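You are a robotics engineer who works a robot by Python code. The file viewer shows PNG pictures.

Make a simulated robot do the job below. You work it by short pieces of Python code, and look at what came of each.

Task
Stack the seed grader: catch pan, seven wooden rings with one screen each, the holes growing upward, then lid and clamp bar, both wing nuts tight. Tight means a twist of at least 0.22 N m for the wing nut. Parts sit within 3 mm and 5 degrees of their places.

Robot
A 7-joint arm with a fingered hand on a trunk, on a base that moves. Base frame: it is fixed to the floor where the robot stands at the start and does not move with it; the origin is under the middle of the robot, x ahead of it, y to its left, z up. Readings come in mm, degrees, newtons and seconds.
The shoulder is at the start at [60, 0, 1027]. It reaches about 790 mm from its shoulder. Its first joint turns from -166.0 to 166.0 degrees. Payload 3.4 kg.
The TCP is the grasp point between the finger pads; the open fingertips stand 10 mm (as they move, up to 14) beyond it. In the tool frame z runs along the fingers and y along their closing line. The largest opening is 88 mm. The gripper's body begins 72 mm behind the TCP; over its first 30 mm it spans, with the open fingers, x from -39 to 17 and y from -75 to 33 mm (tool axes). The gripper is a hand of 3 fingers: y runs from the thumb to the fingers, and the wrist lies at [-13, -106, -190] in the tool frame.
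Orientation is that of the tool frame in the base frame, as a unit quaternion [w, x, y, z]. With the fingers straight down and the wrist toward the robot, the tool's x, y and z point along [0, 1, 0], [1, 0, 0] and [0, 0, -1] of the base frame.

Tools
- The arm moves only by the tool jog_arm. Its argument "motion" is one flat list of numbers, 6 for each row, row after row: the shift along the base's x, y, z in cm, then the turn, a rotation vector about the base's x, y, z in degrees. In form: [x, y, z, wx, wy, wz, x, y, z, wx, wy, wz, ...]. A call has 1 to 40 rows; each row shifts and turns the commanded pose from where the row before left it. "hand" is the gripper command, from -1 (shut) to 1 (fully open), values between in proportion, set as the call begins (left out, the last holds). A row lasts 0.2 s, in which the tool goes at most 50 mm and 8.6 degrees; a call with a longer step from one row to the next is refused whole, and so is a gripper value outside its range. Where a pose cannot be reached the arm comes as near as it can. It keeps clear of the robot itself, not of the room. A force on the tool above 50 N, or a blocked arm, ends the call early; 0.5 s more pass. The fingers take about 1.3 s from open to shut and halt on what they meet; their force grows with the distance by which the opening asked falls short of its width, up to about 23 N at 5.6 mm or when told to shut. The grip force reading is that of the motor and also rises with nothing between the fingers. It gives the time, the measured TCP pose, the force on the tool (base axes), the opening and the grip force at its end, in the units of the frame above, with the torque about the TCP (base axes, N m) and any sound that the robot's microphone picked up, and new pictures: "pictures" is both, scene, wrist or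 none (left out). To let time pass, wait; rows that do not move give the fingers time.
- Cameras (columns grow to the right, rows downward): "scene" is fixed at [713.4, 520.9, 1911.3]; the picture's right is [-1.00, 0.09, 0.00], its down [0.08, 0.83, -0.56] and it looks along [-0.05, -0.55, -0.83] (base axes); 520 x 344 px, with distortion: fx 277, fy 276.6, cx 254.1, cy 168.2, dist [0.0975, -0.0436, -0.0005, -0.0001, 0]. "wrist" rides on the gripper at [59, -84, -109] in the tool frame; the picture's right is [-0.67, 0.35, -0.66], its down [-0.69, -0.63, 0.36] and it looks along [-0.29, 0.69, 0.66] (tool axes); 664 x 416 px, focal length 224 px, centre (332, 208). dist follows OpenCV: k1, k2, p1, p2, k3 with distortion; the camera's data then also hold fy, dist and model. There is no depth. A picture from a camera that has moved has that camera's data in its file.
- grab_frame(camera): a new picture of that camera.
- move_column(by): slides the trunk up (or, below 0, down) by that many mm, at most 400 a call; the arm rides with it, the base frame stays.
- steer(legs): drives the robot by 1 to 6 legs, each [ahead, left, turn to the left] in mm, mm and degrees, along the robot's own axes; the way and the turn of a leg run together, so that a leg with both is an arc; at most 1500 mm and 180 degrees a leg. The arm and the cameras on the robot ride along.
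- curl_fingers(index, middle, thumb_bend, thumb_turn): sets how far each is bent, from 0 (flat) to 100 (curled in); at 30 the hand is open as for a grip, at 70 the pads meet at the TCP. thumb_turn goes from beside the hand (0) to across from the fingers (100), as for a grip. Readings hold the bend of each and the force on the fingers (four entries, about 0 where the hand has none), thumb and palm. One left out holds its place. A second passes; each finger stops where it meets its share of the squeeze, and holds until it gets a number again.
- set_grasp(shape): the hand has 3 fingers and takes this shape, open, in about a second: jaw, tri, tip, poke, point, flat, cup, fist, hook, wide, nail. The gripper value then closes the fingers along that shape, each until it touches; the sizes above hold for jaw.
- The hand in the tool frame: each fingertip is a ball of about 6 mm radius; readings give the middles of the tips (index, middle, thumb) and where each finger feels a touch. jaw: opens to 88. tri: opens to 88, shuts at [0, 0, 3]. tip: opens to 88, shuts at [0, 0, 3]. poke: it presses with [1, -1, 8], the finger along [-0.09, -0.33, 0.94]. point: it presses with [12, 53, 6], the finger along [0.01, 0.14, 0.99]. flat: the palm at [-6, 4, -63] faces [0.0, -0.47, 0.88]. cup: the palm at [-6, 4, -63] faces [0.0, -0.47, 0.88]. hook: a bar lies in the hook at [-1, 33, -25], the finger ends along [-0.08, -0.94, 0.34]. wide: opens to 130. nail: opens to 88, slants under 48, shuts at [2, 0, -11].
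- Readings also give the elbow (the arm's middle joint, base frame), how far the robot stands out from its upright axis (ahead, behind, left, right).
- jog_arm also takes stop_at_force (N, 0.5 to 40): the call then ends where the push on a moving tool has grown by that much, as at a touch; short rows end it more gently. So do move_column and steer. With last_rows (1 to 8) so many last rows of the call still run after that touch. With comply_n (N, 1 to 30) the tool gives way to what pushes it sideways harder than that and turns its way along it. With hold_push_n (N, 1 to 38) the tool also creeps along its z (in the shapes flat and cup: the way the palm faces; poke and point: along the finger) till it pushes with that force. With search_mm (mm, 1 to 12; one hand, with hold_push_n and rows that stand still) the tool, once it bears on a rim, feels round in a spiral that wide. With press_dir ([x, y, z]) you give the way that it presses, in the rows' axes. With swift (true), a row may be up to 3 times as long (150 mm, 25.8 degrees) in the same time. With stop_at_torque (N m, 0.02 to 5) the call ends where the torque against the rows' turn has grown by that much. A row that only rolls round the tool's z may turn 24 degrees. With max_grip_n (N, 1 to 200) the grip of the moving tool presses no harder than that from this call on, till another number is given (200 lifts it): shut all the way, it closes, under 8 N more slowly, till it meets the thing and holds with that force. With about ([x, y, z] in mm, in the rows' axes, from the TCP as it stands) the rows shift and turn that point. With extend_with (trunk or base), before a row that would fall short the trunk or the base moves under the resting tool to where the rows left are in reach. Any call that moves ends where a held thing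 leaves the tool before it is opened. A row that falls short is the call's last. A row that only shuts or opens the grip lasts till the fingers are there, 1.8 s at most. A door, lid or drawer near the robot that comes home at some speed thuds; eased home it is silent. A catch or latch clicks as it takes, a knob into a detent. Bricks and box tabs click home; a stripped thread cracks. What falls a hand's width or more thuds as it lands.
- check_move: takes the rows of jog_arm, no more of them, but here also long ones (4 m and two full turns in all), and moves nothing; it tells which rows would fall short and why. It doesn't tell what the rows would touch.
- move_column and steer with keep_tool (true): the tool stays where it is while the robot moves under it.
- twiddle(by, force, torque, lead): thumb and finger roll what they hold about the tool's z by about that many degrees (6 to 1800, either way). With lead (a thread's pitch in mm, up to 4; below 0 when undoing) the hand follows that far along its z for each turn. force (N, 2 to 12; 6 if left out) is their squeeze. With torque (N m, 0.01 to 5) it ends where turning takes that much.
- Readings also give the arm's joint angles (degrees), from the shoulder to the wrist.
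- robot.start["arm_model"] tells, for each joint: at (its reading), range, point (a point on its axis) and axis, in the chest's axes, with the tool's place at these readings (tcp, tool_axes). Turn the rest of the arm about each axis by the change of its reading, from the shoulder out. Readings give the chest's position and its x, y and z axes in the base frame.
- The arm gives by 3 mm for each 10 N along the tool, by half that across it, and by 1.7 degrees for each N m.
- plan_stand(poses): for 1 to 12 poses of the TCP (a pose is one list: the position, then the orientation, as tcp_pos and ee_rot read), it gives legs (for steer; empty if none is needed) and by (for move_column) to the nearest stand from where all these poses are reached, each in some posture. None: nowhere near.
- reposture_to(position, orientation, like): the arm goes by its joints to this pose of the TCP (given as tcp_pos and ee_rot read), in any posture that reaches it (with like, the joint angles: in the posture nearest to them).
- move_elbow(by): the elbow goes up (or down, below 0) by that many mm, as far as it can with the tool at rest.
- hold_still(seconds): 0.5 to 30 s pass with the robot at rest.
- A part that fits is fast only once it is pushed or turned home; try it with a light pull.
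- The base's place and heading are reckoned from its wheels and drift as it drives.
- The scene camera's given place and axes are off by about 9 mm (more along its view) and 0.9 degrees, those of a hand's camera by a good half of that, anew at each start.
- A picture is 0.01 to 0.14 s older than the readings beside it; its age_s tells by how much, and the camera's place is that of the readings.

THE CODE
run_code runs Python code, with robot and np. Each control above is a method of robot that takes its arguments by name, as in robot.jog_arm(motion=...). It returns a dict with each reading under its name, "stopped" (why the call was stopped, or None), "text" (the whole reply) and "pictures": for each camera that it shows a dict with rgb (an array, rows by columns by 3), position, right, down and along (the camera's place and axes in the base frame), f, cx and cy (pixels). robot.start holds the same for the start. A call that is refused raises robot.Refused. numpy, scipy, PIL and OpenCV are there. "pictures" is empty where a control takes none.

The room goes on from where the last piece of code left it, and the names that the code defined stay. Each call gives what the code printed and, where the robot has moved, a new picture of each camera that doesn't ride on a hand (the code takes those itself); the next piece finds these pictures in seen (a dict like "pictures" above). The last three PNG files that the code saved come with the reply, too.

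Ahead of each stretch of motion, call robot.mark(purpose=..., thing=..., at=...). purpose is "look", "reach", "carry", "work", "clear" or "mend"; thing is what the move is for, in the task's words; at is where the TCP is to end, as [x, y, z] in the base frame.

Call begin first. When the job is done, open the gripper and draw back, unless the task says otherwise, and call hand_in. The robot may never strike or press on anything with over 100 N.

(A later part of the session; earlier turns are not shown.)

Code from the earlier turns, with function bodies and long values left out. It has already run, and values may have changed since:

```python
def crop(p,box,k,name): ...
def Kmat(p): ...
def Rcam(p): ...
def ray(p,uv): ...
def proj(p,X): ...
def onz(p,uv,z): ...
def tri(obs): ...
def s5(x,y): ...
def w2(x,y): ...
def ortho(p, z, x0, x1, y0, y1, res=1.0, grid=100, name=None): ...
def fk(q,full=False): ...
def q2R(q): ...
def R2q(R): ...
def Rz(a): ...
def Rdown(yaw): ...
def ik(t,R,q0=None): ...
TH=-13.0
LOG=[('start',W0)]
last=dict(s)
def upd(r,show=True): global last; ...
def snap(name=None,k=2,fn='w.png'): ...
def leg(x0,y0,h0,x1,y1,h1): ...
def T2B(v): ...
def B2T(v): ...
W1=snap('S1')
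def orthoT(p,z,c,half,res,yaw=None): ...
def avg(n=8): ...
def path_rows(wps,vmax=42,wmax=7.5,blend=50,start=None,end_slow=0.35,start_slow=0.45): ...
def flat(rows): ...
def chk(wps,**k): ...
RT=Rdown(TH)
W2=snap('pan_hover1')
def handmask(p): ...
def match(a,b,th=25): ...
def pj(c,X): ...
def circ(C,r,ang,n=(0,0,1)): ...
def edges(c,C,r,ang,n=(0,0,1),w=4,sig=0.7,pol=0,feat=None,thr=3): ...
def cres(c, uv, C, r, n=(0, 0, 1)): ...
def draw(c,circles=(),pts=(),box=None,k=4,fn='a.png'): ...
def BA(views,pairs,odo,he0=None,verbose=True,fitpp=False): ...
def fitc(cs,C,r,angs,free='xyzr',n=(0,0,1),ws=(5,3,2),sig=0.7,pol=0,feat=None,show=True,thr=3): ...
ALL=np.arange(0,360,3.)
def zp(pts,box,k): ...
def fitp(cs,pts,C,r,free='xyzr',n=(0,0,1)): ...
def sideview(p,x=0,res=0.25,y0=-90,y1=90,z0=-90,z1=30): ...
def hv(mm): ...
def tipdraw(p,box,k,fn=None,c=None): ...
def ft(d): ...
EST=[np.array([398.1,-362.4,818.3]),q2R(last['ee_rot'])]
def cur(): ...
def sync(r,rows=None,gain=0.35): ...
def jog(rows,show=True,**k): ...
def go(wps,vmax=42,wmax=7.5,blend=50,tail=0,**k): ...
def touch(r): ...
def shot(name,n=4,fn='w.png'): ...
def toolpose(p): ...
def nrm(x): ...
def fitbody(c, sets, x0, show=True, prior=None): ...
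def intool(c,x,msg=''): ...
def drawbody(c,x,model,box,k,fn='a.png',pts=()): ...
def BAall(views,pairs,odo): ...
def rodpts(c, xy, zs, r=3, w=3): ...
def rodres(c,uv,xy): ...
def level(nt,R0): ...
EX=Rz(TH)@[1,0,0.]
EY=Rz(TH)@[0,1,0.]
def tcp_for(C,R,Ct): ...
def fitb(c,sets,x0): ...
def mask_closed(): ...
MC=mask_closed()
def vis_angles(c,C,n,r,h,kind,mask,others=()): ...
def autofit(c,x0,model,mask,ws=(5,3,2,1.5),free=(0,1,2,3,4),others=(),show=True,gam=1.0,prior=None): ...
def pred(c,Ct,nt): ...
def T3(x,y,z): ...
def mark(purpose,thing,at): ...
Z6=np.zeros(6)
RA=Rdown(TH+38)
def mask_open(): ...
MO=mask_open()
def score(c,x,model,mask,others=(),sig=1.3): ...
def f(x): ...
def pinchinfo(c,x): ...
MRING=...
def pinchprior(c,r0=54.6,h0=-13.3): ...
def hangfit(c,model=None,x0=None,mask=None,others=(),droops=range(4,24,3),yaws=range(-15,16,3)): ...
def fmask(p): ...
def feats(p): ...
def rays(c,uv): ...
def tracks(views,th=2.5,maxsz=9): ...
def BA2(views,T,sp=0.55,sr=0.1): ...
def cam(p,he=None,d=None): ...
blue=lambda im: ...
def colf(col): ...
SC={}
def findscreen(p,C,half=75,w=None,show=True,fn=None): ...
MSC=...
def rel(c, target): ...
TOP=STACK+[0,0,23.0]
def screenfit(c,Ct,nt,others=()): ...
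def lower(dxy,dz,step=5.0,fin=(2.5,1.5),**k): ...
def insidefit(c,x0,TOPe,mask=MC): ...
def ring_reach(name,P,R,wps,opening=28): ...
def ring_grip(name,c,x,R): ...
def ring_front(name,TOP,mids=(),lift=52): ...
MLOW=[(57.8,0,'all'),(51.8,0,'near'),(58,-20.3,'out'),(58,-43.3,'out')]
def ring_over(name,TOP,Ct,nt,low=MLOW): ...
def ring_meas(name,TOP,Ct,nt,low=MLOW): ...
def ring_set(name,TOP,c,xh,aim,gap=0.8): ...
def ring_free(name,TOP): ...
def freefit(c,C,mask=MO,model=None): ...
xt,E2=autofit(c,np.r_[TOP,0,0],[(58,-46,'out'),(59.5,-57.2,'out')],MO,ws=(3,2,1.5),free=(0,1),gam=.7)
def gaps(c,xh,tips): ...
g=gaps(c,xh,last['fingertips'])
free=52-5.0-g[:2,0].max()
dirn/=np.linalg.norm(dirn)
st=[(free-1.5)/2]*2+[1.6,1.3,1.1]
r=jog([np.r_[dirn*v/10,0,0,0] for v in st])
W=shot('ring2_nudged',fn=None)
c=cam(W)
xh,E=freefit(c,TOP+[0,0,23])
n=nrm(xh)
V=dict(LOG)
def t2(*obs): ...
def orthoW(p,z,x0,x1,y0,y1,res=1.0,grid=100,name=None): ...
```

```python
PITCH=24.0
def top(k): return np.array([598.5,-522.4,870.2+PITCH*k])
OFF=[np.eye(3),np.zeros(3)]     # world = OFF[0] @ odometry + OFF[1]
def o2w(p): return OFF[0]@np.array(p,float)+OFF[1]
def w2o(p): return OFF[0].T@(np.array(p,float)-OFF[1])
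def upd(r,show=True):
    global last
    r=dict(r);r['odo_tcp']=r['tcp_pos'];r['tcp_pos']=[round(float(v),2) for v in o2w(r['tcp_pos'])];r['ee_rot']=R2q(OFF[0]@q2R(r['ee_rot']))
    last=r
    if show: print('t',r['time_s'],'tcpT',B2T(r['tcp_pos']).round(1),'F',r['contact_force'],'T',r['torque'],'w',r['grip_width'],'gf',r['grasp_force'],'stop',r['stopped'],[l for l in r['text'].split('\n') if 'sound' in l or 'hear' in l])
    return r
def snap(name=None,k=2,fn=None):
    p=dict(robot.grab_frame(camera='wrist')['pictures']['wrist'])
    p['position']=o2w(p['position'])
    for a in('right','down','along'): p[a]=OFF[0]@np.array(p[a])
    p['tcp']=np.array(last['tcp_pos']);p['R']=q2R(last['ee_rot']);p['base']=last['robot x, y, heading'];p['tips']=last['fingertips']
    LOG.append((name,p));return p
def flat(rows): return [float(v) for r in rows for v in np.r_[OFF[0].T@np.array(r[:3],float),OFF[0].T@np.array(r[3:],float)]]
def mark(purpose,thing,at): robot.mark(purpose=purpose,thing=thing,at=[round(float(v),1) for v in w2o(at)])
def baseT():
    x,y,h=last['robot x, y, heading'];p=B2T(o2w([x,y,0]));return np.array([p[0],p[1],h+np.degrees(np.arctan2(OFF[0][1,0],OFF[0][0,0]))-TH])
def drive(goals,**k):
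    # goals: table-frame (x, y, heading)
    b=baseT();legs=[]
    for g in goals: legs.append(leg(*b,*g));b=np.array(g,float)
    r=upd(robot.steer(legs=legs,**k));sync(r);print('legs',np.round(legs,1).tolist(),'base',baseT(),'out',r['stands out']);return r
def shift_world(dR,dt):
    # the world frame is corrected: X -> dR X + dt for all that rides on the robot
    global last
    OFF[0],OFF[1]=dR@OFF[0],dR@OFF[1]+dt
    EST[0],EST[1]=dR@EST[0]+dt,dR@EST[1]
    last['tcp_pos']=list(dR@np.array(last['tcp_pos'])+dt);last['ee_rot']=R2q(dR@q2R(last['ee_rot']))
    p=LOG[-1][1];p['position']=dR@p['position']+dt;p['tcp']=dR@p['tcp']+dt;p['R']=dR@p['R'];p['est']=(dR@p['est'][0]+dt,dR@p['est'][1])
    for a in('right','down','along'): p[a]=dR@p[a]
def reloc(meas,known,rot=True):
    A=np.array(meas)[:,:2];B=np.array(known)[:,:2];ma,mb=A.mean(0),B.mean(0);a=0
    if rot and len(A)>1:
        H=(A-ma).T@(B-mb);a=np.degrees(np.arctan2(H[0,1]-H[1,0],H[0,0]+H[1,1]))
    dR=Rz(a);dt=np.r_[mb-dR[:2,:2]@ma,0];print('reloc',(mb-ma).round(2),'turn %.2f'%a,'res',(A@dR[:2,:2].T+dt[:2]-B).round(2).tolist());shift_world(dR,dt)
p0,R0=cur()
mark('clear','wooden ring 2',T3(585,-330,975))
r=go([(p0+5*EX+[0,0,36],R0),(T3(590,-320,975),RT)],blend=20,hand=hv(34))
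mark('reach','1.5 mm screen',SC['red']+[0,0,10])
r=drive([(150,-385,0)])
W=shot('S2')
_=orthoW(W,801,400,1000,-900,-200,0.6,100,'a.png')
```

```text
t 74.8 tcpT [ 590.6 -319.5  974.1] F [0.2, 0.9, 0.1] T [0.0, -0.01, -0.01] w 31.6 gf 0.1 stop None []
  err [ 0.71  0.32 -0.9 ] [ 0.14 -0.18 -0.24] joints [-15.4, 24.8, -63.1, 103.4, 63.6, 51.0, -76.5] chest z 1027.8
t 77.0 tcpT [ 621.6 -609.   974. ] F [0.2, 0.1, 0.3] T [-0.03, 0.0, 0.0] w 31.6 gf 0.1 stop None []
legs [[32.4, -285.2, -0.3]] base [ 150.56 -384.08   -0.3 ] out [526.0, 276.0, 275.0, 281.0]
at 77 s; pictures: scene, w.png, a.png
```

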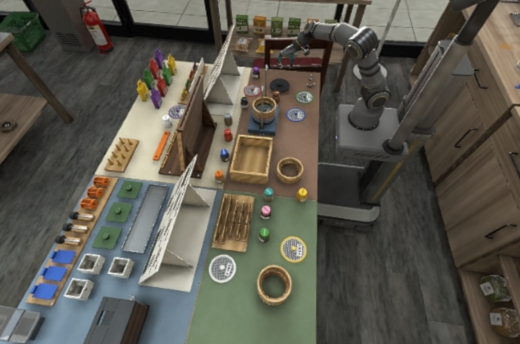

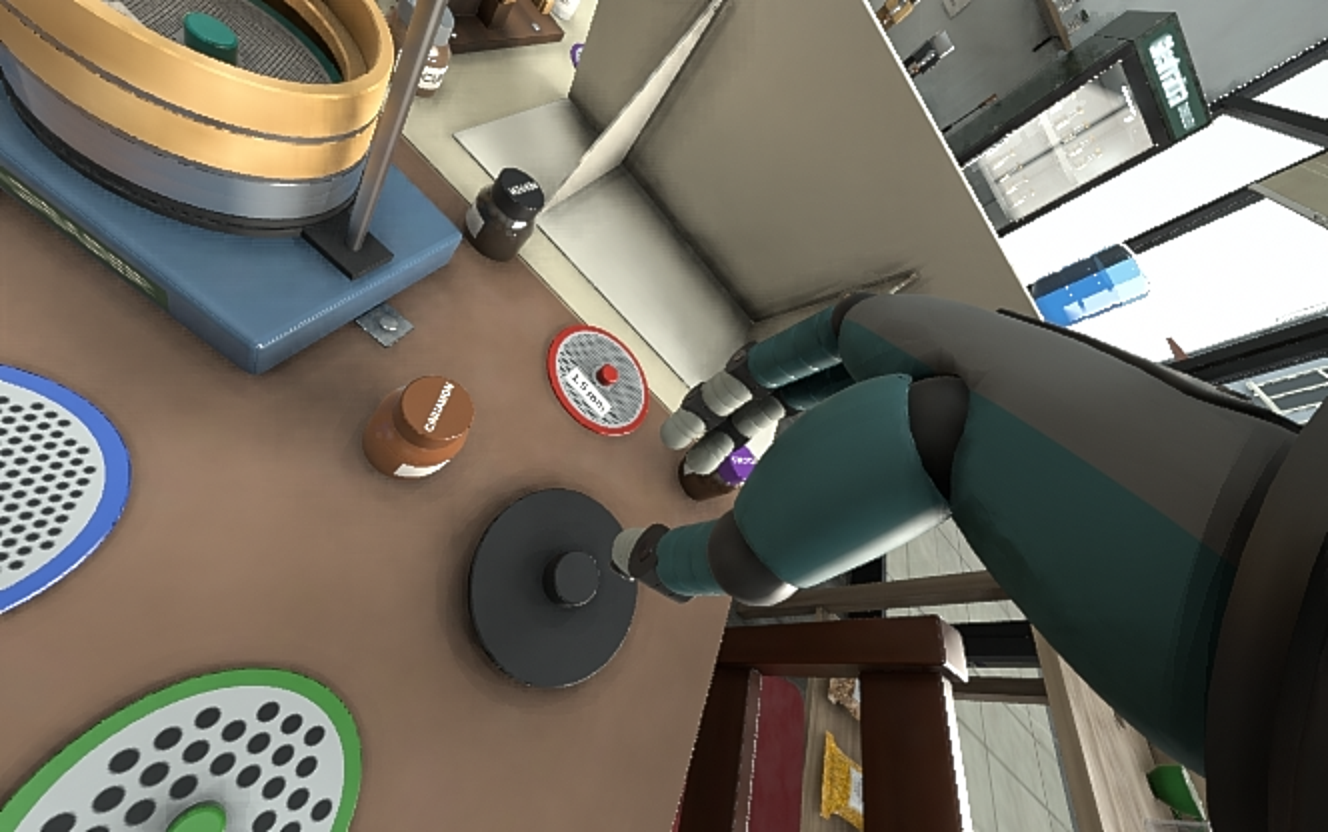

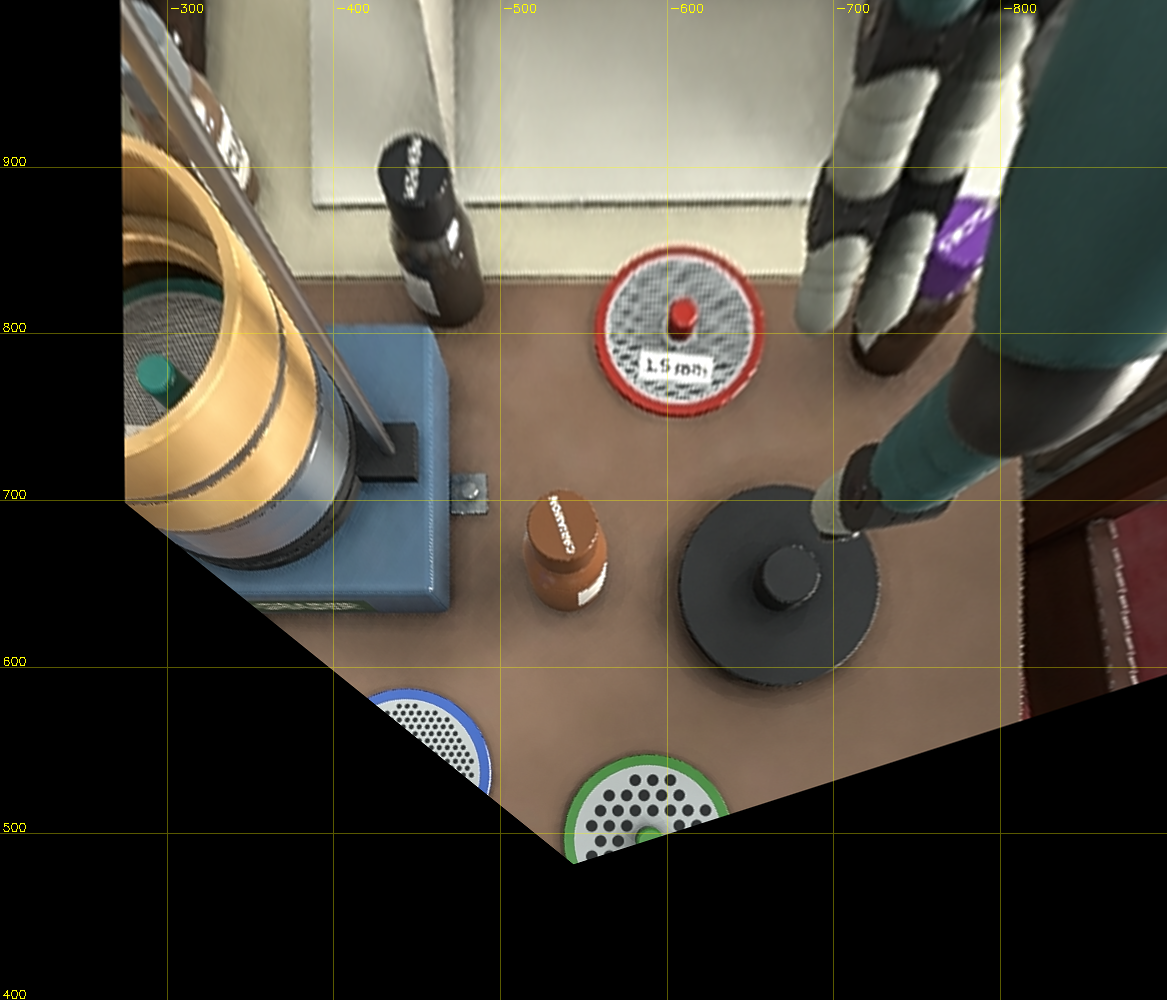

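```python
c=cam(W);FULL=np.full((416,664),255,'u1')
m={k:findscreen(W,SC[k]) for k in('blue','green','red')}
xs_,E=autofit(c,np.r_[top(2),0,0],[(57.8,0,'all'),(51.8,0,'near'),(58,-72+1,'out'),(59.5,-82.2,'out')],FULL,ws=(4,2,1.5),free=(0,1))
print({k:(m[k]-SC[k]) for k in m},xs_[:3]-top(2))
reloc([m['blue'],m['green'],xs_[:3]],[SC['blue'],SC['green'],top(2)],rot=False)
c=cam(W);SC['red']=findscreen(W,SC['red'])
C=onz(c,w2(553,587),808);xl,E=fitc([c,cam(W2)],C,58,[ALL,np.arange(150,330,3.)],'xyz',ws=(6,3,2,1.5));LID=xl[:3].copy();print(B2T(LID))
draw(c,[(LID,58)],E[:1],(225,235,335,355),6,'b.png')
def screen_reach(name,C,R,wps):
    g=C+R@[1.5,0.8,0]+[0,0,9.7]
    t=chk(wps+[(g+[0,0,40],R),(g,R)])
    if 'every row' not in t: return None
    mark('reach',name,g)
    go(wps+[(g+[0,0,40],R)],blend=45,hand=hv(34))
    W=shot(name+'_hover',fn=None);c=cam(W)
    C=findscreen(W,C,show=False)
    x2,E=autofit(c,np.r_[C,0,0],MSC,MO,ws=(2,1.5,1.2),free=(0,1,2))
    drawbody(c,x2,[m[:2] for m in MSC[:2]]+[(7.5,10)],(220,170,380,340),5,'a.png',E);return c,x2
def screen_grip(name,c,x2,R):
    gS=rel(c,x2[:3]+R@[1.5,0.8,0]+[0,0,9.7])
    go([(gS,R)],vmax=16)
    r=jog([Z6,Z6],hand=-1,max_grip_n=8);touch(r)
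    W=shot(name+'_grip',fn=None);c=cam(W)
    xg,E=autofit(c,np.r_[x2[:3],0,0],MSC,MC,ws=(4,3,2,1.5))
    drawbody(c,xg,[m[:2] for m in MSC[:2]],(230,130,420,340),4,'b.png',E)
    assert min(r['finger forces'][k] for k in(0,1,4))>0.8 and 5<r['grip_width']<14
    return intool(c,xg)
RR=Rdown(TH+3)
res=screen_reach('1.5 mm screen',SC['red'],RR,[(T3(770,-606,925),RR)])
```

```text
C [ 422.62 -553.43  803.2 ] tilt [0. 0.] | tool C [163.92 -86.89 170.97] droop 0.1 side 0.1 med 0.20 n 117 inl 0.81
C [ 352.09 -685.16  803.2 ] tilt [0. 0.] | tool C [  19.38 -124.75  170.61] droop 0.1 side 0.1 med 0.15 n 173 inl 1.00
C [ 643.22 -771.27  803.2 ] tilt [0. 0.] | tool C [  3.53 178.43 170.89] droop 0.1 side 0.1 med 0.19 n 322 inl 0.99
C [ 599.2  -523.83  918.2 ] tilt [0. 0.] | tool C [234.14  78.04  56.29] droop 0.1 side 0.1 med 0.37 n 222 inl 0.76
{'blue': array([-0.05, -1.16, -0.06]), 'green': array([-0.73, -1.65,  0.  ]), 'red': array([-4.88, -3.12,  0.  ])} [ 0.7  -1.43  0.  ]
reloc [0.03 1.41] turn 0.00 res [[-0.03, 0.25], [-0.7, -0.24], [0.73, -0.01]]
C [ 643.25 -769.86  803.2 ] tilt [0. 0.] | tool C [  3.53 178.43 170.89] droop 0.1 side 0.1 med 0.19 n 322 inl 0.99
C [ 480.91 -790.7   809.09] r 58.00 tilt [0. 0.] med 0.24 n [111, 60] inl 0.84
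[ 646.46 -662.25  809.09]
9 rows: every row is in reach
fingertips at the last pose, as now bent (base frame): [[667.0, -769.0, 809.0], [665.0, -783.0, 810.0], [620.0, -767.0, 810.0]]
t 79.1 tcpT [ 800.9 -604.   852.4] F [-0.1, -0.3, -0.7] T [0.03, -0.04, -0.06] w 31.6 gf 0.0 stop None []
  err [ 0.24 -0.17 -0.5 ] [ 0.28  0.38 -0.14] joints [5.9, 66.6, -44.3, 53.3, 75.3, 50.5, -61.3] chest z 1028.0
C [ 643.16 -769.71  803.98] tilt [0. 0.] | tool C [-1.42 -0.56 48.87] droop -0.2 side 0.1 med 0.20 n 281 inl 0.90
at 79 s; pictures: scene, b.png, a.png
```

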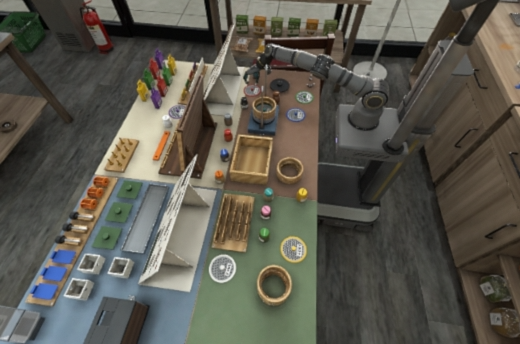

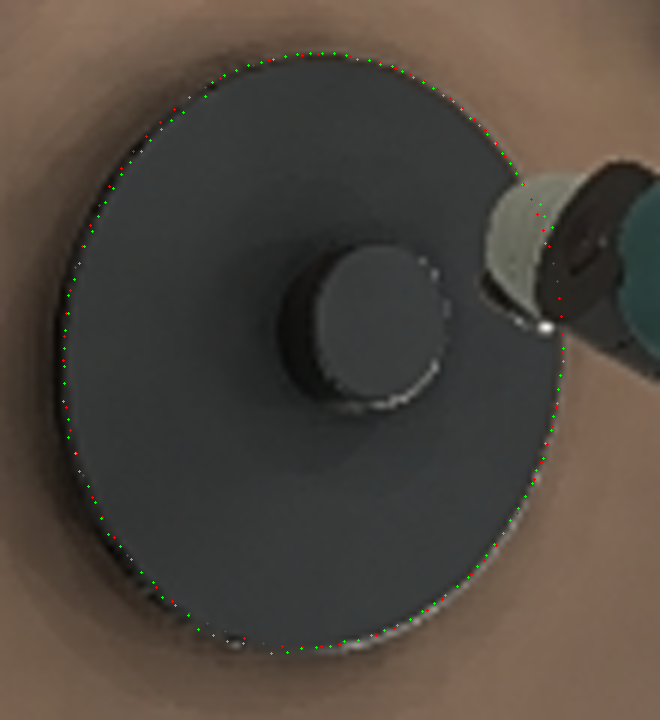

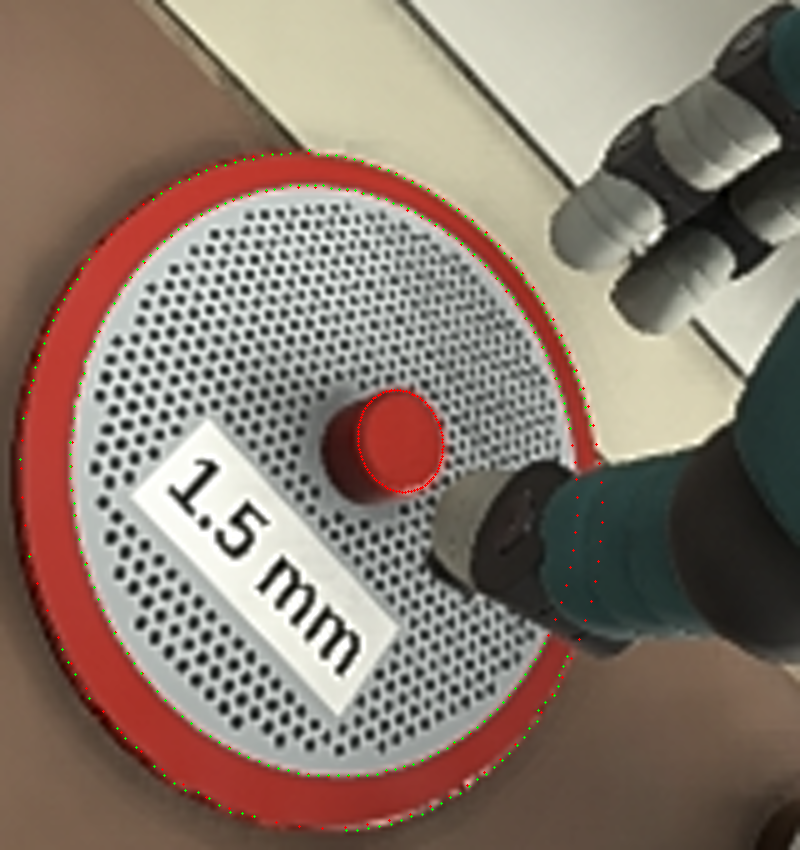

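```python
def screen_over(name,TOP,Ct,nt,wps,R=None):
    R=RT if R is None else R
    hov=tcp_for(TOP+[0,0,13],R,Ct)
    t=chk(wps+[(hov,R),(hov-[0,0,31],R)]);assert 'every row' in t
    mark('carry',name,hov-[0,0,31])
    r=go(wps+[(hov,R)],vmax=38,blend=55);touch(r)
    W=shot(name+'_over',fn=None);c=cam(W)
    xh,E=screenfit(c,Ct,nt);oth=[(xh[:3],nrm(xh),51.5,-3,0)]
    xt0,E2=autofit(c,np.r_[TOP,0,0],MLOW[:2],MC,ws=(5,3,2,1.5),free=(0,1),others=oth)
    xt,E2=autofit(c,xt0,MLOW[:2],MC,ws=(2,1.5),free=(0,1,2),others=oth)
    n=nrm(xh);draw(c,[(xh[:3]+h*n,r_,n) for r_,h,_ in MSC[:2]]+[(xt[:3]+[0,0,h],r_) for r_,h,_ in MLOW[:2]],E+E2,(190,150,400,370),4,'a.png')
    print('ring - screen',xt0[:3]-xh[:3],xt[:3]-xh[:3]);return c,xh,xt0,xt
def screen_in(name,TOP,c,xh,xt0,xt):
    Ct,nt=intool(c,xh)
    d=0.5*(xt[:3]+xt0[:3])-[0,0,17.6]-xh[:3];print(d)
    r=lower(d[:2],-d[2],stop_at_force=4);touch(r)
    W=shot(name+'_in',fn=None);c=cam(W)
    xs,xt,E=insidefit(c,pred(c,Ct,nt),TOP)
    draw(c,[(xs[:3],44,nrm(xs)),(xt[:3],57.8)],E,(210,110,420,340),4,'b.png');return xs,xt
c,x2=res
Ct,nt=screen_grip('1.5 mm screen',c,x2,RR)
p0,R0=cur()
c,xh,xt0,xt=screen_over('1.5 mm screen',top(2),Ct,nt,[(p0+[0,0,85]-10*EX,R0),(T3(598,-590,930),RT),(T3(598,-374,955),RT)])
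```

```text
t 80.6 tcpT [ 800.4 -603.5  813.4] F [0.7, 0.4, 0.0] T [-0.03, -0.01, -0.03] w 31.6 gf 0.0 stop None []
  err [-0.36  0.34 -0.16] [ 0.19  0.31 -0.14] joints [6.4, 70.8, -43.3, 52.9, 79.0, 47.6, -64.5] chest z 1027.8
t 82.2 tcpT [ 800.6 -603.3  813.3] F [0.8, -0.4, -0.2] T [-0.03, -0.03, 0.0] w 5.5 gf 5.8 stop None []
{'bend': [67.0, 67.0, 65.0, 100.0], 'finger forces': [4.3, 2.0, 0.1, 0.0, 5.9, 0.0], 'fingertips': [[5.2, 6.8, 3.7], [-10.3, 9.4, 3.6], [0.3, -12.9, 3.5]], 'touch': [[3.2, 3.4, 3.6], [-6.8, 6.0, 4.1], [-2.4, -9.1, 3.3]]}
C [ 642.48 -770.68  803.28] tilt [ 0.11 -0.23] | tool C [-2.87 -1.54 10.27] droop 0.0 side -0.1 med 0.20 n 258 inl 0.90
C [ 642.48 -770.68  803.28] tilt [ 0.11 -0.23] | tool C [-2.87 -1.54 10.27] droop 0.0 side -0.1 
17 rows: every row is in reach
fingertips at the last pose, as now bent (base frame): [[608.0, -518.0, 907.0], [607.0, -534.0, 907.0], [587.0, -519.0, 908.0]]
t 86.4 tcpT [ 702.6 -371.1  941.3] F [0.4, -0.4, 0.0] T [0.0, -0.01, -0.02] w 6.2 gf 7.7 stop None []
  err [ 0.48  0.26 -0.17] [-0.25 -0.05  0.25] joints [-30.0, 19.0, -33.9, 106.0, 26.9, 22.6, -21.2] chest z 1027.5
{'bend': [69.0, 68.0, 65.0, 100.0], 'finger forces': [5.7, 3.9, 0.0, 0.0, 7.8, 0.0], 'fingertips': [[5.5, 5.6, 4.1], [-8.7, 9.0, 3.2], [1.0, -12.2, 2.9]], 'touch': [[2.1, 3.1, 3.7], [-7.0, 5.6, 3.2], [0.5, -7.8, 2.8]]}
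C [ 598.49 -521.71  932.  ] tilt [0.67 0.35] | tool C [-3.01 -1.47  9.48] droop 0.6 side 0.4 med 0.24 n 247 inl 0.92
C [ 597.13 -522.49  918.2 ] tilt [0. 0.] | tool C [-4.06 -2.62 23.28] droop 0.0 side -0.1 med 0.19 n 146 inl 0.90
C [ 597.08 -522.38  918.6 ] tilt [0. 0.] | tool C [-3.96 -2.7  22.88] droop 0.0 side -0.1 med 0.14 n 148 inl 0.89
ring - screen [ -1.35  -0.79 -13.8 ] [ -1.4   -0.68 -13.4 ]
at 86 s; pictures: scene, b.png, a.png
```

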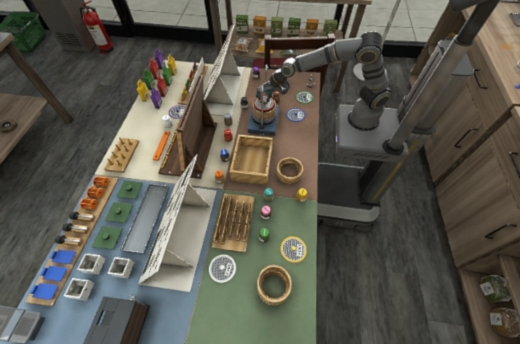

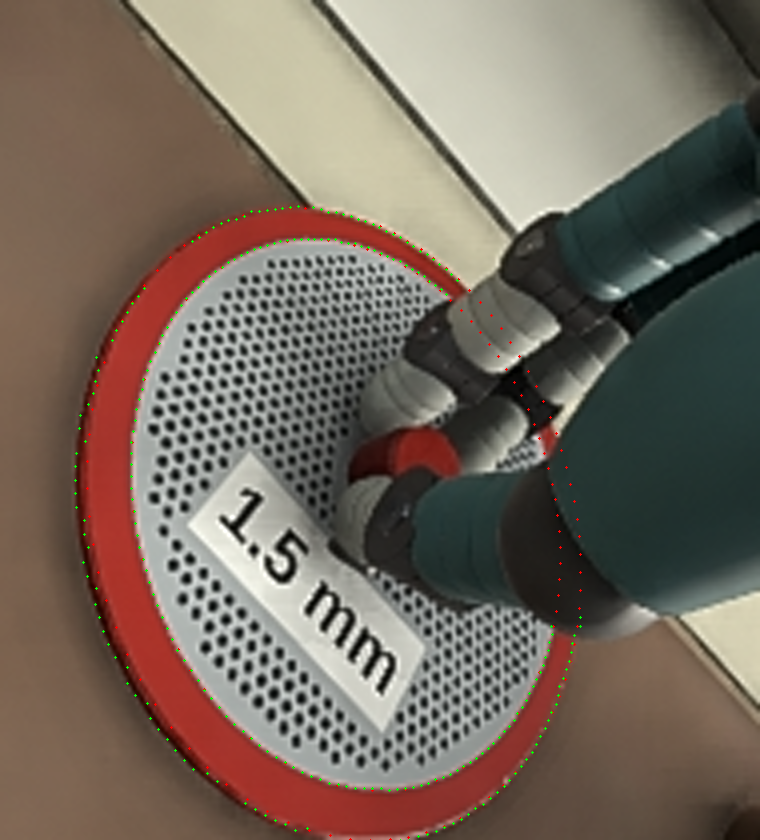

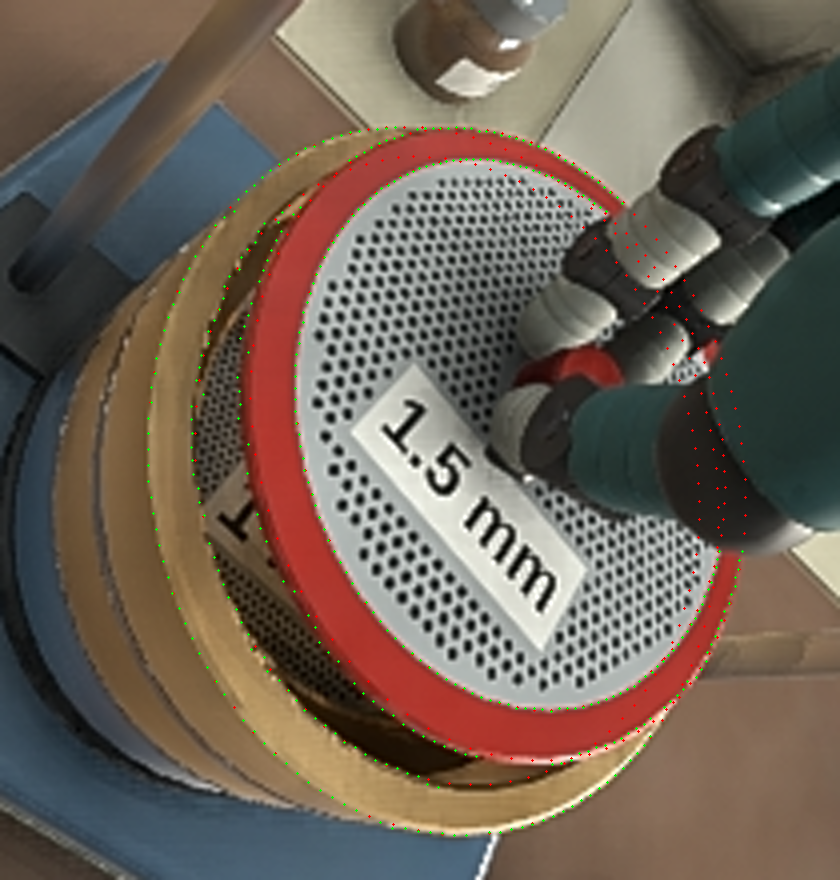

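```python
xs,xt=screen_in('1.5 mm screen',top(2),c,xh,xt0,xt)
```

```text
C [ 598.49 -521.71  932.  ] tilt [0.67 0.35] | tool C [-3.01 -1.47  9.48] droop 0.6 side 0.4 
[ -1.38  -0.73 -31.2 ]
t 88.6 tcpT [ 701.  -373.5  910.7] F [0.9, 0.7, 0.4] T [-0.01, -0.01, 0.02] w 6.2 gf 8.2 stop None []
{'bend': [70.0, 67.0, 65.0, 100.0], 'finger forces': [5.4, 4.4, 0.1, 0.0, 8.4, 0.1], 'fingertips': [[5.5, 5.6, 4.1], [-8.7, 9.0, 3.2], [0.0, -12.2, 2.8]], 'touch': [[2.6, 3.2, 3.3], [-8.3, 5.6, 3.3], [-0.7, -8.3, 3.9]]}
C [ 597.28 -522.67  917.35] tilt [0. 0.] | tool C [-2.36 -1.47 -7.02] droop 0.2 side -0.1 med 0.35 n 289 inl 0.82
C [ 597.49 -523.92  900.8 ] tilt [0.48 0.21] | tool C [-3.49 -1.05  9.54] droop 0.6 side 0.2 med 0.15 n 172 inl 0.96
screen - ring [  0.21  -1.25 -16.56] tilt [0.48 0.21]
at 89 s; pictures: scene, b.png
```

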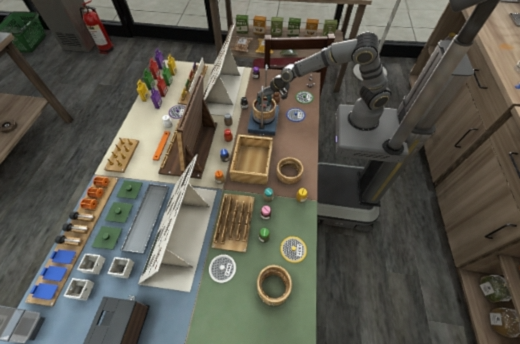

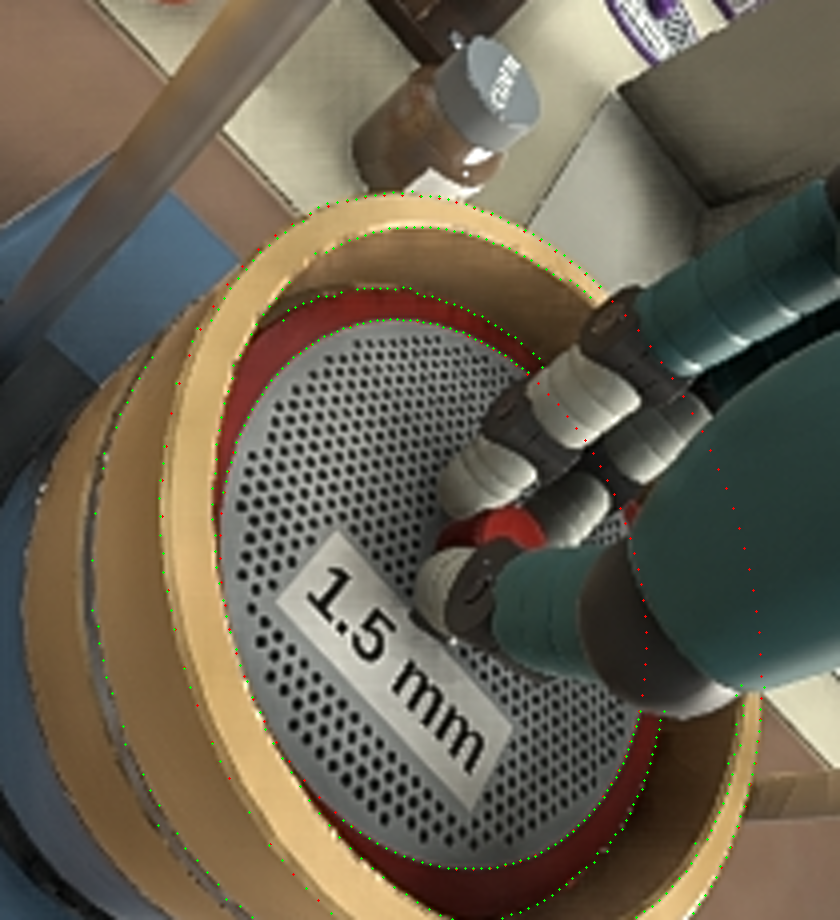

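```python
def screen_free(name,TOP):
    mark('clear',name,cur()[0]+[0,0,40])
    r=jog([Z6],hand=hv(28))
    W=shot(name+'_free',fn=None);c=cam(W)
    xs,xt,E=insidefit(c,np.r_[TOP-[0,0,17.5],0,0],TOP,MO)
    draw(c,[(xs[:3],44,nrm(xs)),(xt[:3],57.8)],E,(210,110,420,340),4,'b.png');return xs,xt
xs,xt=screen_free('1.5 mm screen',top(2))
assert np.degrees(np.linalg.norm(xs[3:]))<1.5
p0,R0=cur()
PA3=np.array([513.3,-176.6,854.3])
res=ring_reach('wooden ring 3',PA3,RA,[(p0+[0,0,48],R0),(T3(600,-350,965),RT)])
```

```text
t 90.0 tcpT [ 700.8 -373.   910.5] F [-0.3, 0.5, 0.5] T [-0.01, 0.03, 0.01] w 26.1 gf 0.0 stop None []
C [ 597.28 -523.22  917.47] tilt [0. 0.] | tool C [-2.96 -1.23 -7.13] droop 0.2 side -0.1 med 0.41 n 284 inl 0.81
C [ 597.08 -524.3   900.53] tilt [ 0.23 -0.18] | tool C [-4.01 -1.26  9.82] droop 0.5 side -0.3 med 0.13 n 141 inl 0.97
screen - ring [ -0.2   -1.07 -16.94] tilt [ 0.23 -0.18]
14 rows: every row is in reach
fingertips at the last pose, as now bent (base frame): [[478.0, -187.0, 842.0], [485.0, -201.0, 843.0], [443.0, -209.0, 843.0]]
t 93.9 tcpT [493.2 -91.1 888.9] F [0.4, -0.4, 0.1] T [0.04, -0.02, 0.02] w 26.1 gf 0.1 stop None []
  err [-2.58 -1.66 -1.4 ] [ 0.04 -0.16 -0.35] joints [-60.0, 6.8, -13.9, 129.9, -28.1, 7.7, 35.5] chest z 1027.5
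C [ 512.15 -176.99  854.3 ] tilt [0. 0.] | tool C [-1.56 55.   35.46] droop 0.1 side 0.0 med 0.30 n 291 inl 0.77
C [ 512.86 -176.64  853.42] tilt [0. 0.] | tool C [-1.54 55.79 36.34] droop 0.1 side 0.0 med 0.34 n 302 inl 0.75
at 94 s; pictures: scene, b.png, a.png
```

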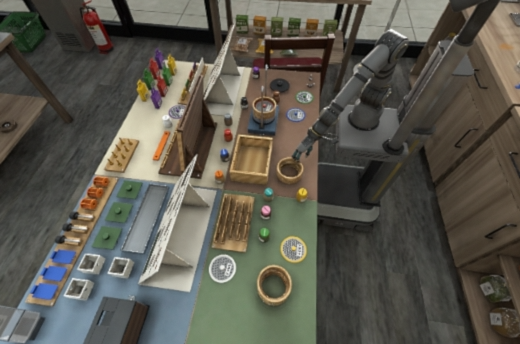

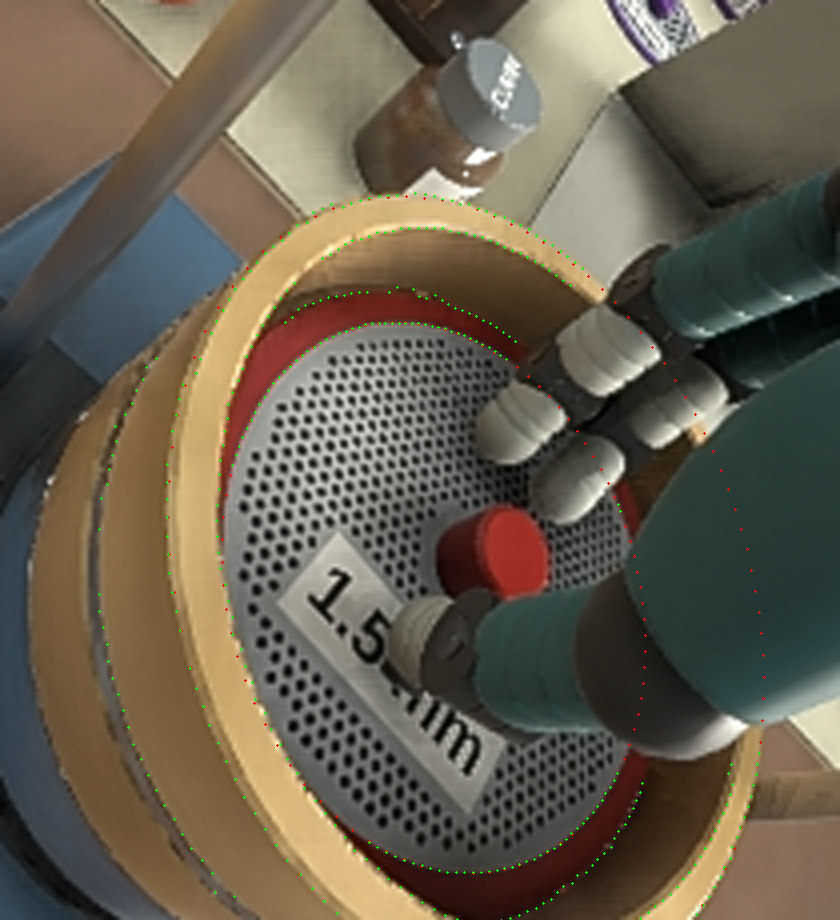

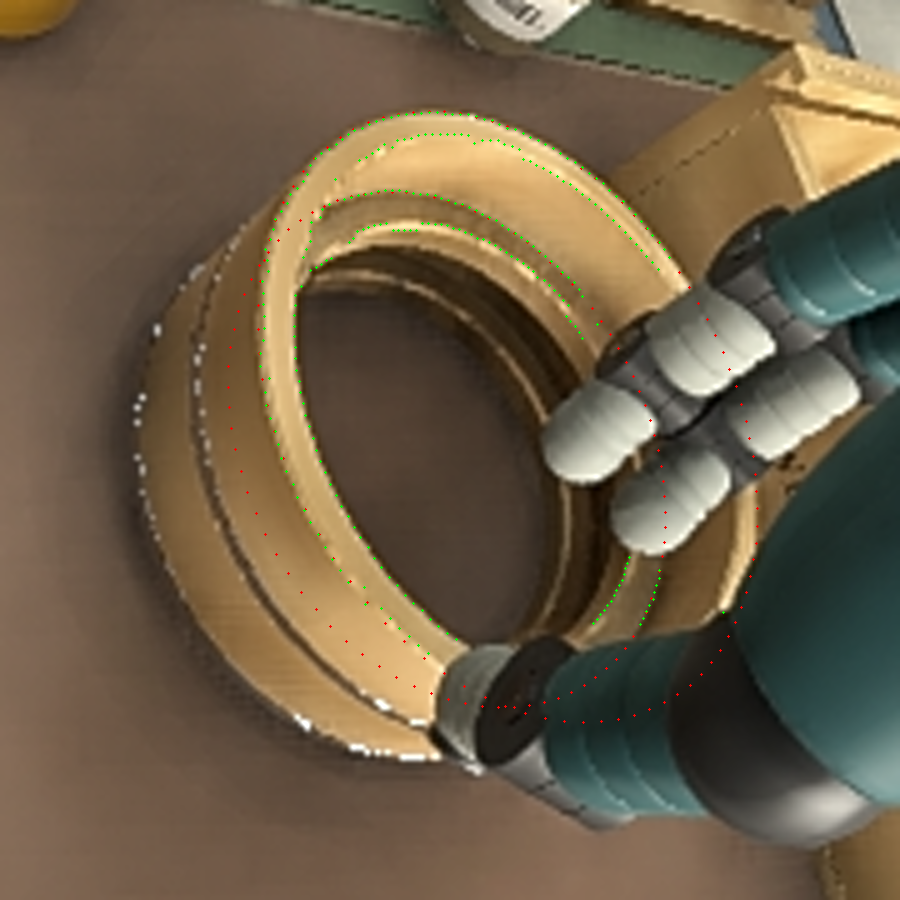

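```python
AX=np.array([597.3,-522.7])
def top(k): return np.r_[AX,870.0+PITCH*k]
c,x=res
r=ring_grip('wooden ring 3',c,x,RA)
assert r['finger forces'][4]>3
Ct,nt=ring_front('wooden ring 3',top(2),lift=60)
assert abs(Ct[0])<18 and abs(np.degrees(np.arctan2(nt[1],-nt[2]))-12)<11
c,xh,xt0,xt=ring_over('wooden ring 3',top(2),Ct,nt,MLOW[:2])
```

```text
t 95.0 tcpT [496.7 -88.3 845. ] F [-0.6, -0.4, 0.5] T [-0.02, -0.02, 0.01] w 26.1 gf 0.0 stop None []
  err [1.76 0.24 0.43] [ 0.04 -0.16 -0.35] joints [-72.5, 16.6, -27.4, 130.3, -33.2, -2.2, 44.3] chest z 1027.5
t 97.1 tcpT [497.1 -90.6 845.1] F [1.1, 0.1, 0.9] T [0.02, 0.0, 0.0] w 0.0 gf 11.8 stop None []
{'bend': [67.0, 70.0, 70.0, 100.0], 'finger forces': [10.4, 3.5, 0.0, 0.0, 13.3, 0.0], 'fingertips': [[4.4, 5.5, 4.2], [-9.0, 6.0, 2.9], [0.2, -8.6, 2.9]], 'touch': [[5.8, 2.5, 4.1], [-10.3, 3.5, 2.9], [0.3, -3.4, 3.1]]}
t 100.8 tcpT [ 563.7 -373.4  983. ] F [-0.1, -0.1, -0.7] T [0.03, 0.07, 0.01] w 0.0 gf 12.0 stop None []
  err [-0.53  1.74  2.  ] [ 0.07 -0.09 -0.07] joints [-31.7, -19.0, -28.2, 134.3, -22.0, 26.8, 18.3] chest z 1027.5
{'bend': [67.0, 70.0, 70.0, 100.0], 'finger forces': [9.8, 2.5, 0.1, 0.1, 12.8, 0.0], 'fingertips': [[2.5, 6.0, 3.8], [-9.3, 5.0, 1.7], [0.9, -7.4, 3.4]], 'touch': [[2.2, 2.6, 3.8], [-10.3, 1.5, 1.9], [1.0, -2.8, 3.5]]}
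scores [51.1, 50.7, 50.3, 49.4] pinch [ 55.7  -11.91]
C [ 518.19 -510.29  983.05] tilt [8.29 0.61] | tool C [-6.23 55.44 -1.43] droop 8.0 side 2.6 
t 102.5 tcpT [ 645.9 -368.7  944.1] F [-0.2, -0.5, -0.6] T [0.0, 0.04, 0.0] w 0.0 gf 12.9 stop None []
  err [ 1.01 -0.5  -1.09] [-0.34 -0.04 -0.14] joints [-63.9, 4.5, -65.8, 127.1, 46.3, 8.4, -42.9] chest z 1027.2
{'bend': [68.0, 69.0, 70.0, 100.0], 'finger forces': [11.0, 4.8, 0.0, 0.0, 14.5, 0.0], 'fingertips': [[4.5, 5.3, 4.3], [-8.9, 7.2, 4.7], [0.3, -6.7, 3.1]], 'touch': [[5.5, 1.8, 3.9], [-11.0, 3.4, 3.3], [-0.2, -3.8, 3.9]]}
scores [38.1] pinch [ 54.59 -13.66]
scores [55.1, 55.1, 47.6, 45.6] pinch [ 54.79 -11.75]
C [ 599.78 -513.25  950.81] tilt [ 2.17 -3.65] | tool C [ 3.48 54.91  1.84] droop 11.0 side -0.7 
C [ 598.65 -523.99  918.  ] tilt [0. 0.] | tool C [-8.62 51.67 34.03] droop 8.1 side 2.5 med 0.15 n 37 inl 0.70
C [ 592.53 -517.06  927.29] tilt [0. 0.] | tool C [-2.84 45.5  24.02] droop 8.1 side 2.5 med 0.29 n 55 inl 0.76
spigot [ 598.8  -511.59  924.88] target [ 598.65 -523.99  918.  ] [ 592.53 -517.06  927.29]
at 103 s; pictures: scene, b.png, a.png
```

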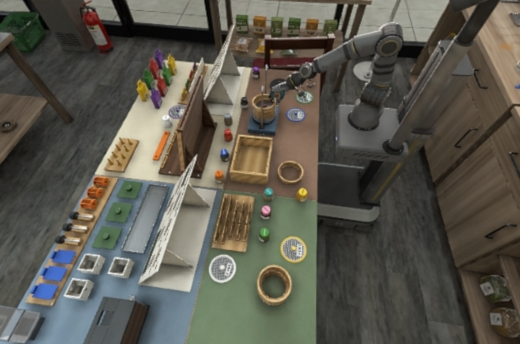

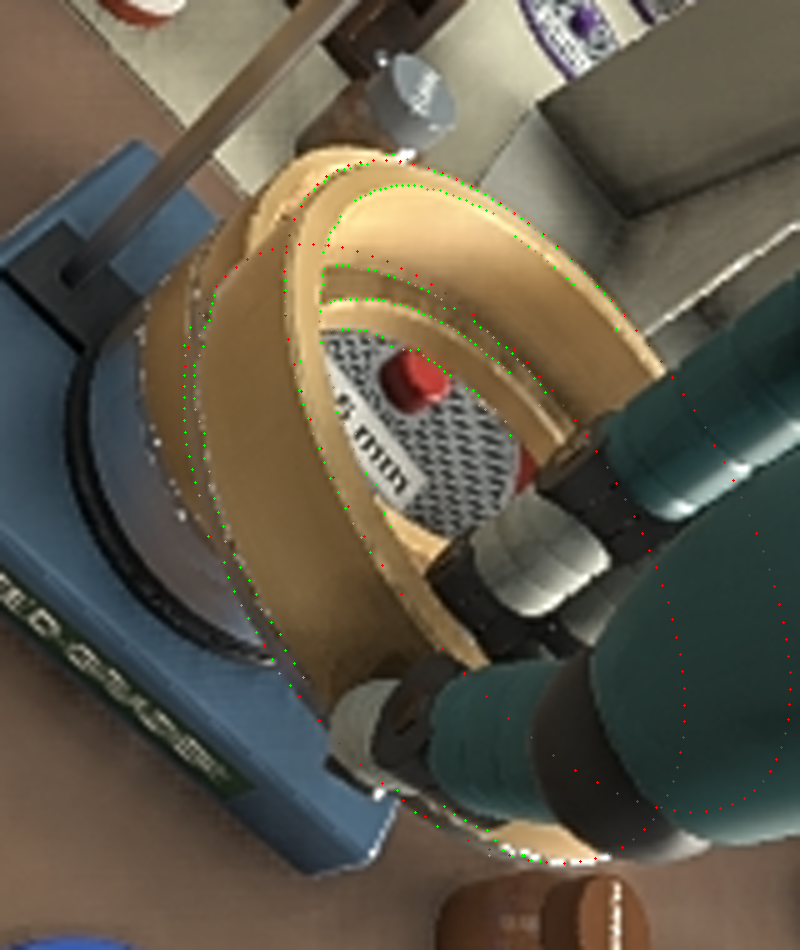

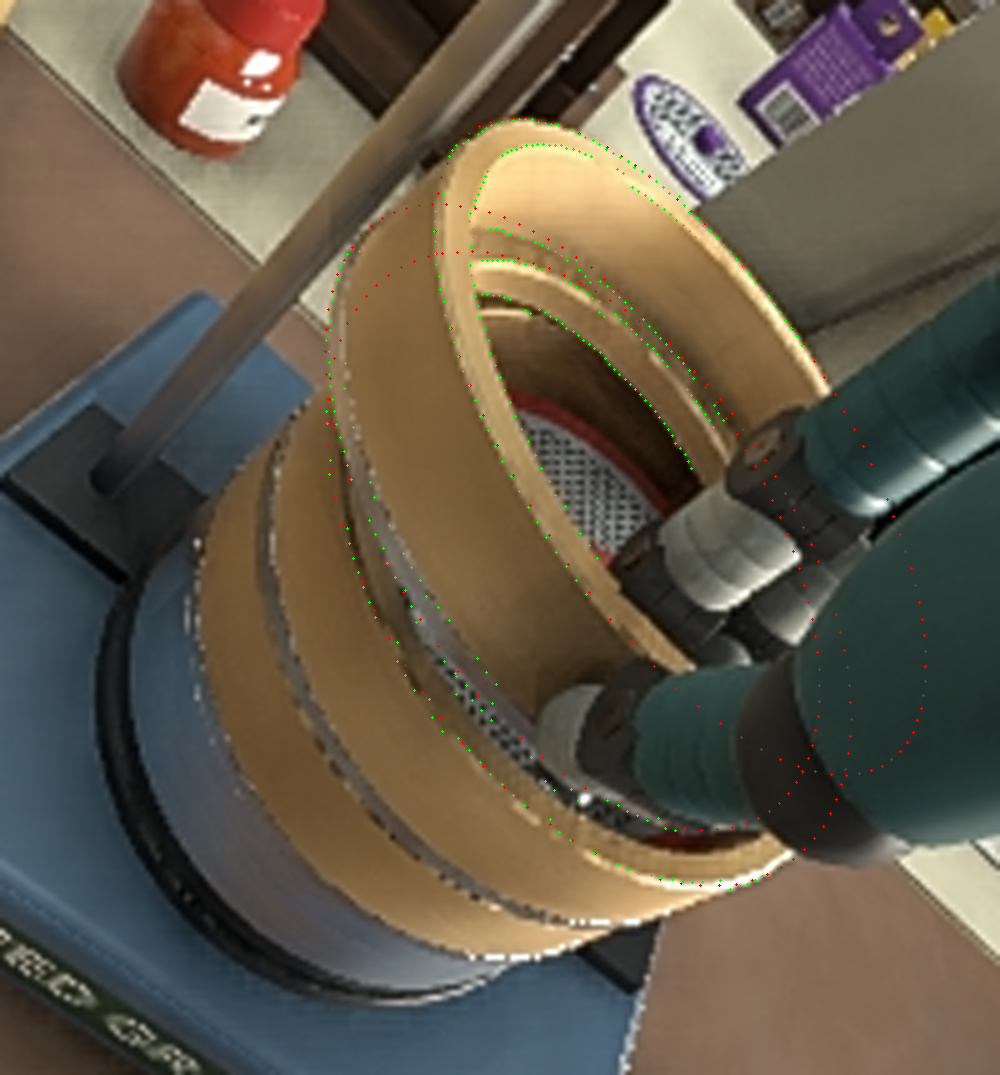

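```python
def lowmodel(k):
    # edges of the stack under the held ring, heights from the top of ring k
    return [(57.8,0,'all'),(51.8,0,'near'),(58,-21.2,'out'),(58,-PITCH*k-23,'out'),(59.5,-PITCH*k-34.2,'out')]
Ct,nt=intool(c,xh);Rh=level(nt,c['R'])
r=go([(tcp_for(top(2)+[0,0,34],Rh,Ct),Rh)],vmax=6,wmax=2,tail=1);touch(r)
c,xh,xt0,xt=ring_meas('wooden ring 3',top(2),Ct,nt,lowmodel(2))
for mdl in lowmodel(2): autofit(c,np.r_[top(2),0,0],[mdl],MC,ws=(3,2,1.5),free=(0,1),others=[(xh[:3],nrm(xh),60,-26,0)])
```

```text
C [ 599.78 -513.25  950.81] tilt [ 2.17 -3.65] | tool C [ 3.48 54.91  1.84] droop 11.0 side -0.7 
t 103.7 tcpT [ 645.5 -377.7  943.5] F [0.5, 0.9, -0.6] T [0.04, 0.03, 0.02] w 0.0 gf 12.1 stop None []
  err [0.43 0.96 0.11] [ 0.05  0.37 -0.05] joints [-59.9, 2.2, -61.1, 129.5, 50.0, 2.6, -50.1] chest z 1027.2
{'bend': [68.0, 68.0, 70.0, 100.0], 'finger forces': [10.1, 5.5, 0.0, 0.1, 14.3, 0.0], 'fingertips': [[5.7, 4.2, 3.7], [-8.8, 8.4, 4.3], [-1.3, -6.6, 2.8]], 'touch': [[5.9, 1.8, 4.1], [-11.0, 3.9, 2.9], [-0.7, -4.2, 3.6]]}
scores [59.4] pinch [ 54.95 -11.89]
scores [59.2, 59.2, 55.5, 47.6] pinch [ 54.9  -12.02]
C [ 598.19 -518.85  951.37] tilt [0.8  0.53] | tool C [ 6.76 54.81  2.17] droop 11.5 side 0.0 
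C [ 598.55 -522.56  918.  ] tilt [0. 0.] | tool C [ 3.61 49.71 35.21] droop 10.8 side -0.7 med 0.22 n 220 inl 0.88
C [ 598.13 -522.34  918.73] tilt [0. 0.] | tool C [ 3.73 49.4  34.41] droop 10.8 side -0.7 med 0.24 n 227 inl 0.88
spigot [ 597.83 -519.1   925.37] target [ 598.55 -522.56  918.  ] [ 598.13 -522.34  918.73]
C [ 598.5  -522.96  918.  ] tilt [0. 0.] | tool C [ 3.21 49.74 35.22] droop 10.8 side -0.7 med 0.17 n 48 inl 0.94
Traceback (most recent call last):
  File "code62", line 8, in <module>
    for mdl in lowmodel(2): autofit(c,np.r_[top(2),0,0],[mdl],MC,ws=(3,2,1.5),free=(0,1),others=[(xh[:3],nrm(xh),60,-26,0)])
                            ~~~~~~~^^^^^^^^^^^^^^^^^^^^^^^^^^^^^^^^^^^^^^^^^^^^^^^^^^^^^^^^^^^^^^^^^^^^^^^^^^^^^^^^^^^^^^^^^
  File "code28", line 33, in autofit
    rr=least_squares(f,x[free],x_scale='jac',loss='cauchy',f_scale=max(0.4,w/3));x[free]=rr.x
  File "code28", line 32, in f
    return np.concatenate(R)
           ~~~~~~~~~~~~~~^^^
ValueError: need at least one array to concatenate
at 104 s; pictures: scene, a.png
```

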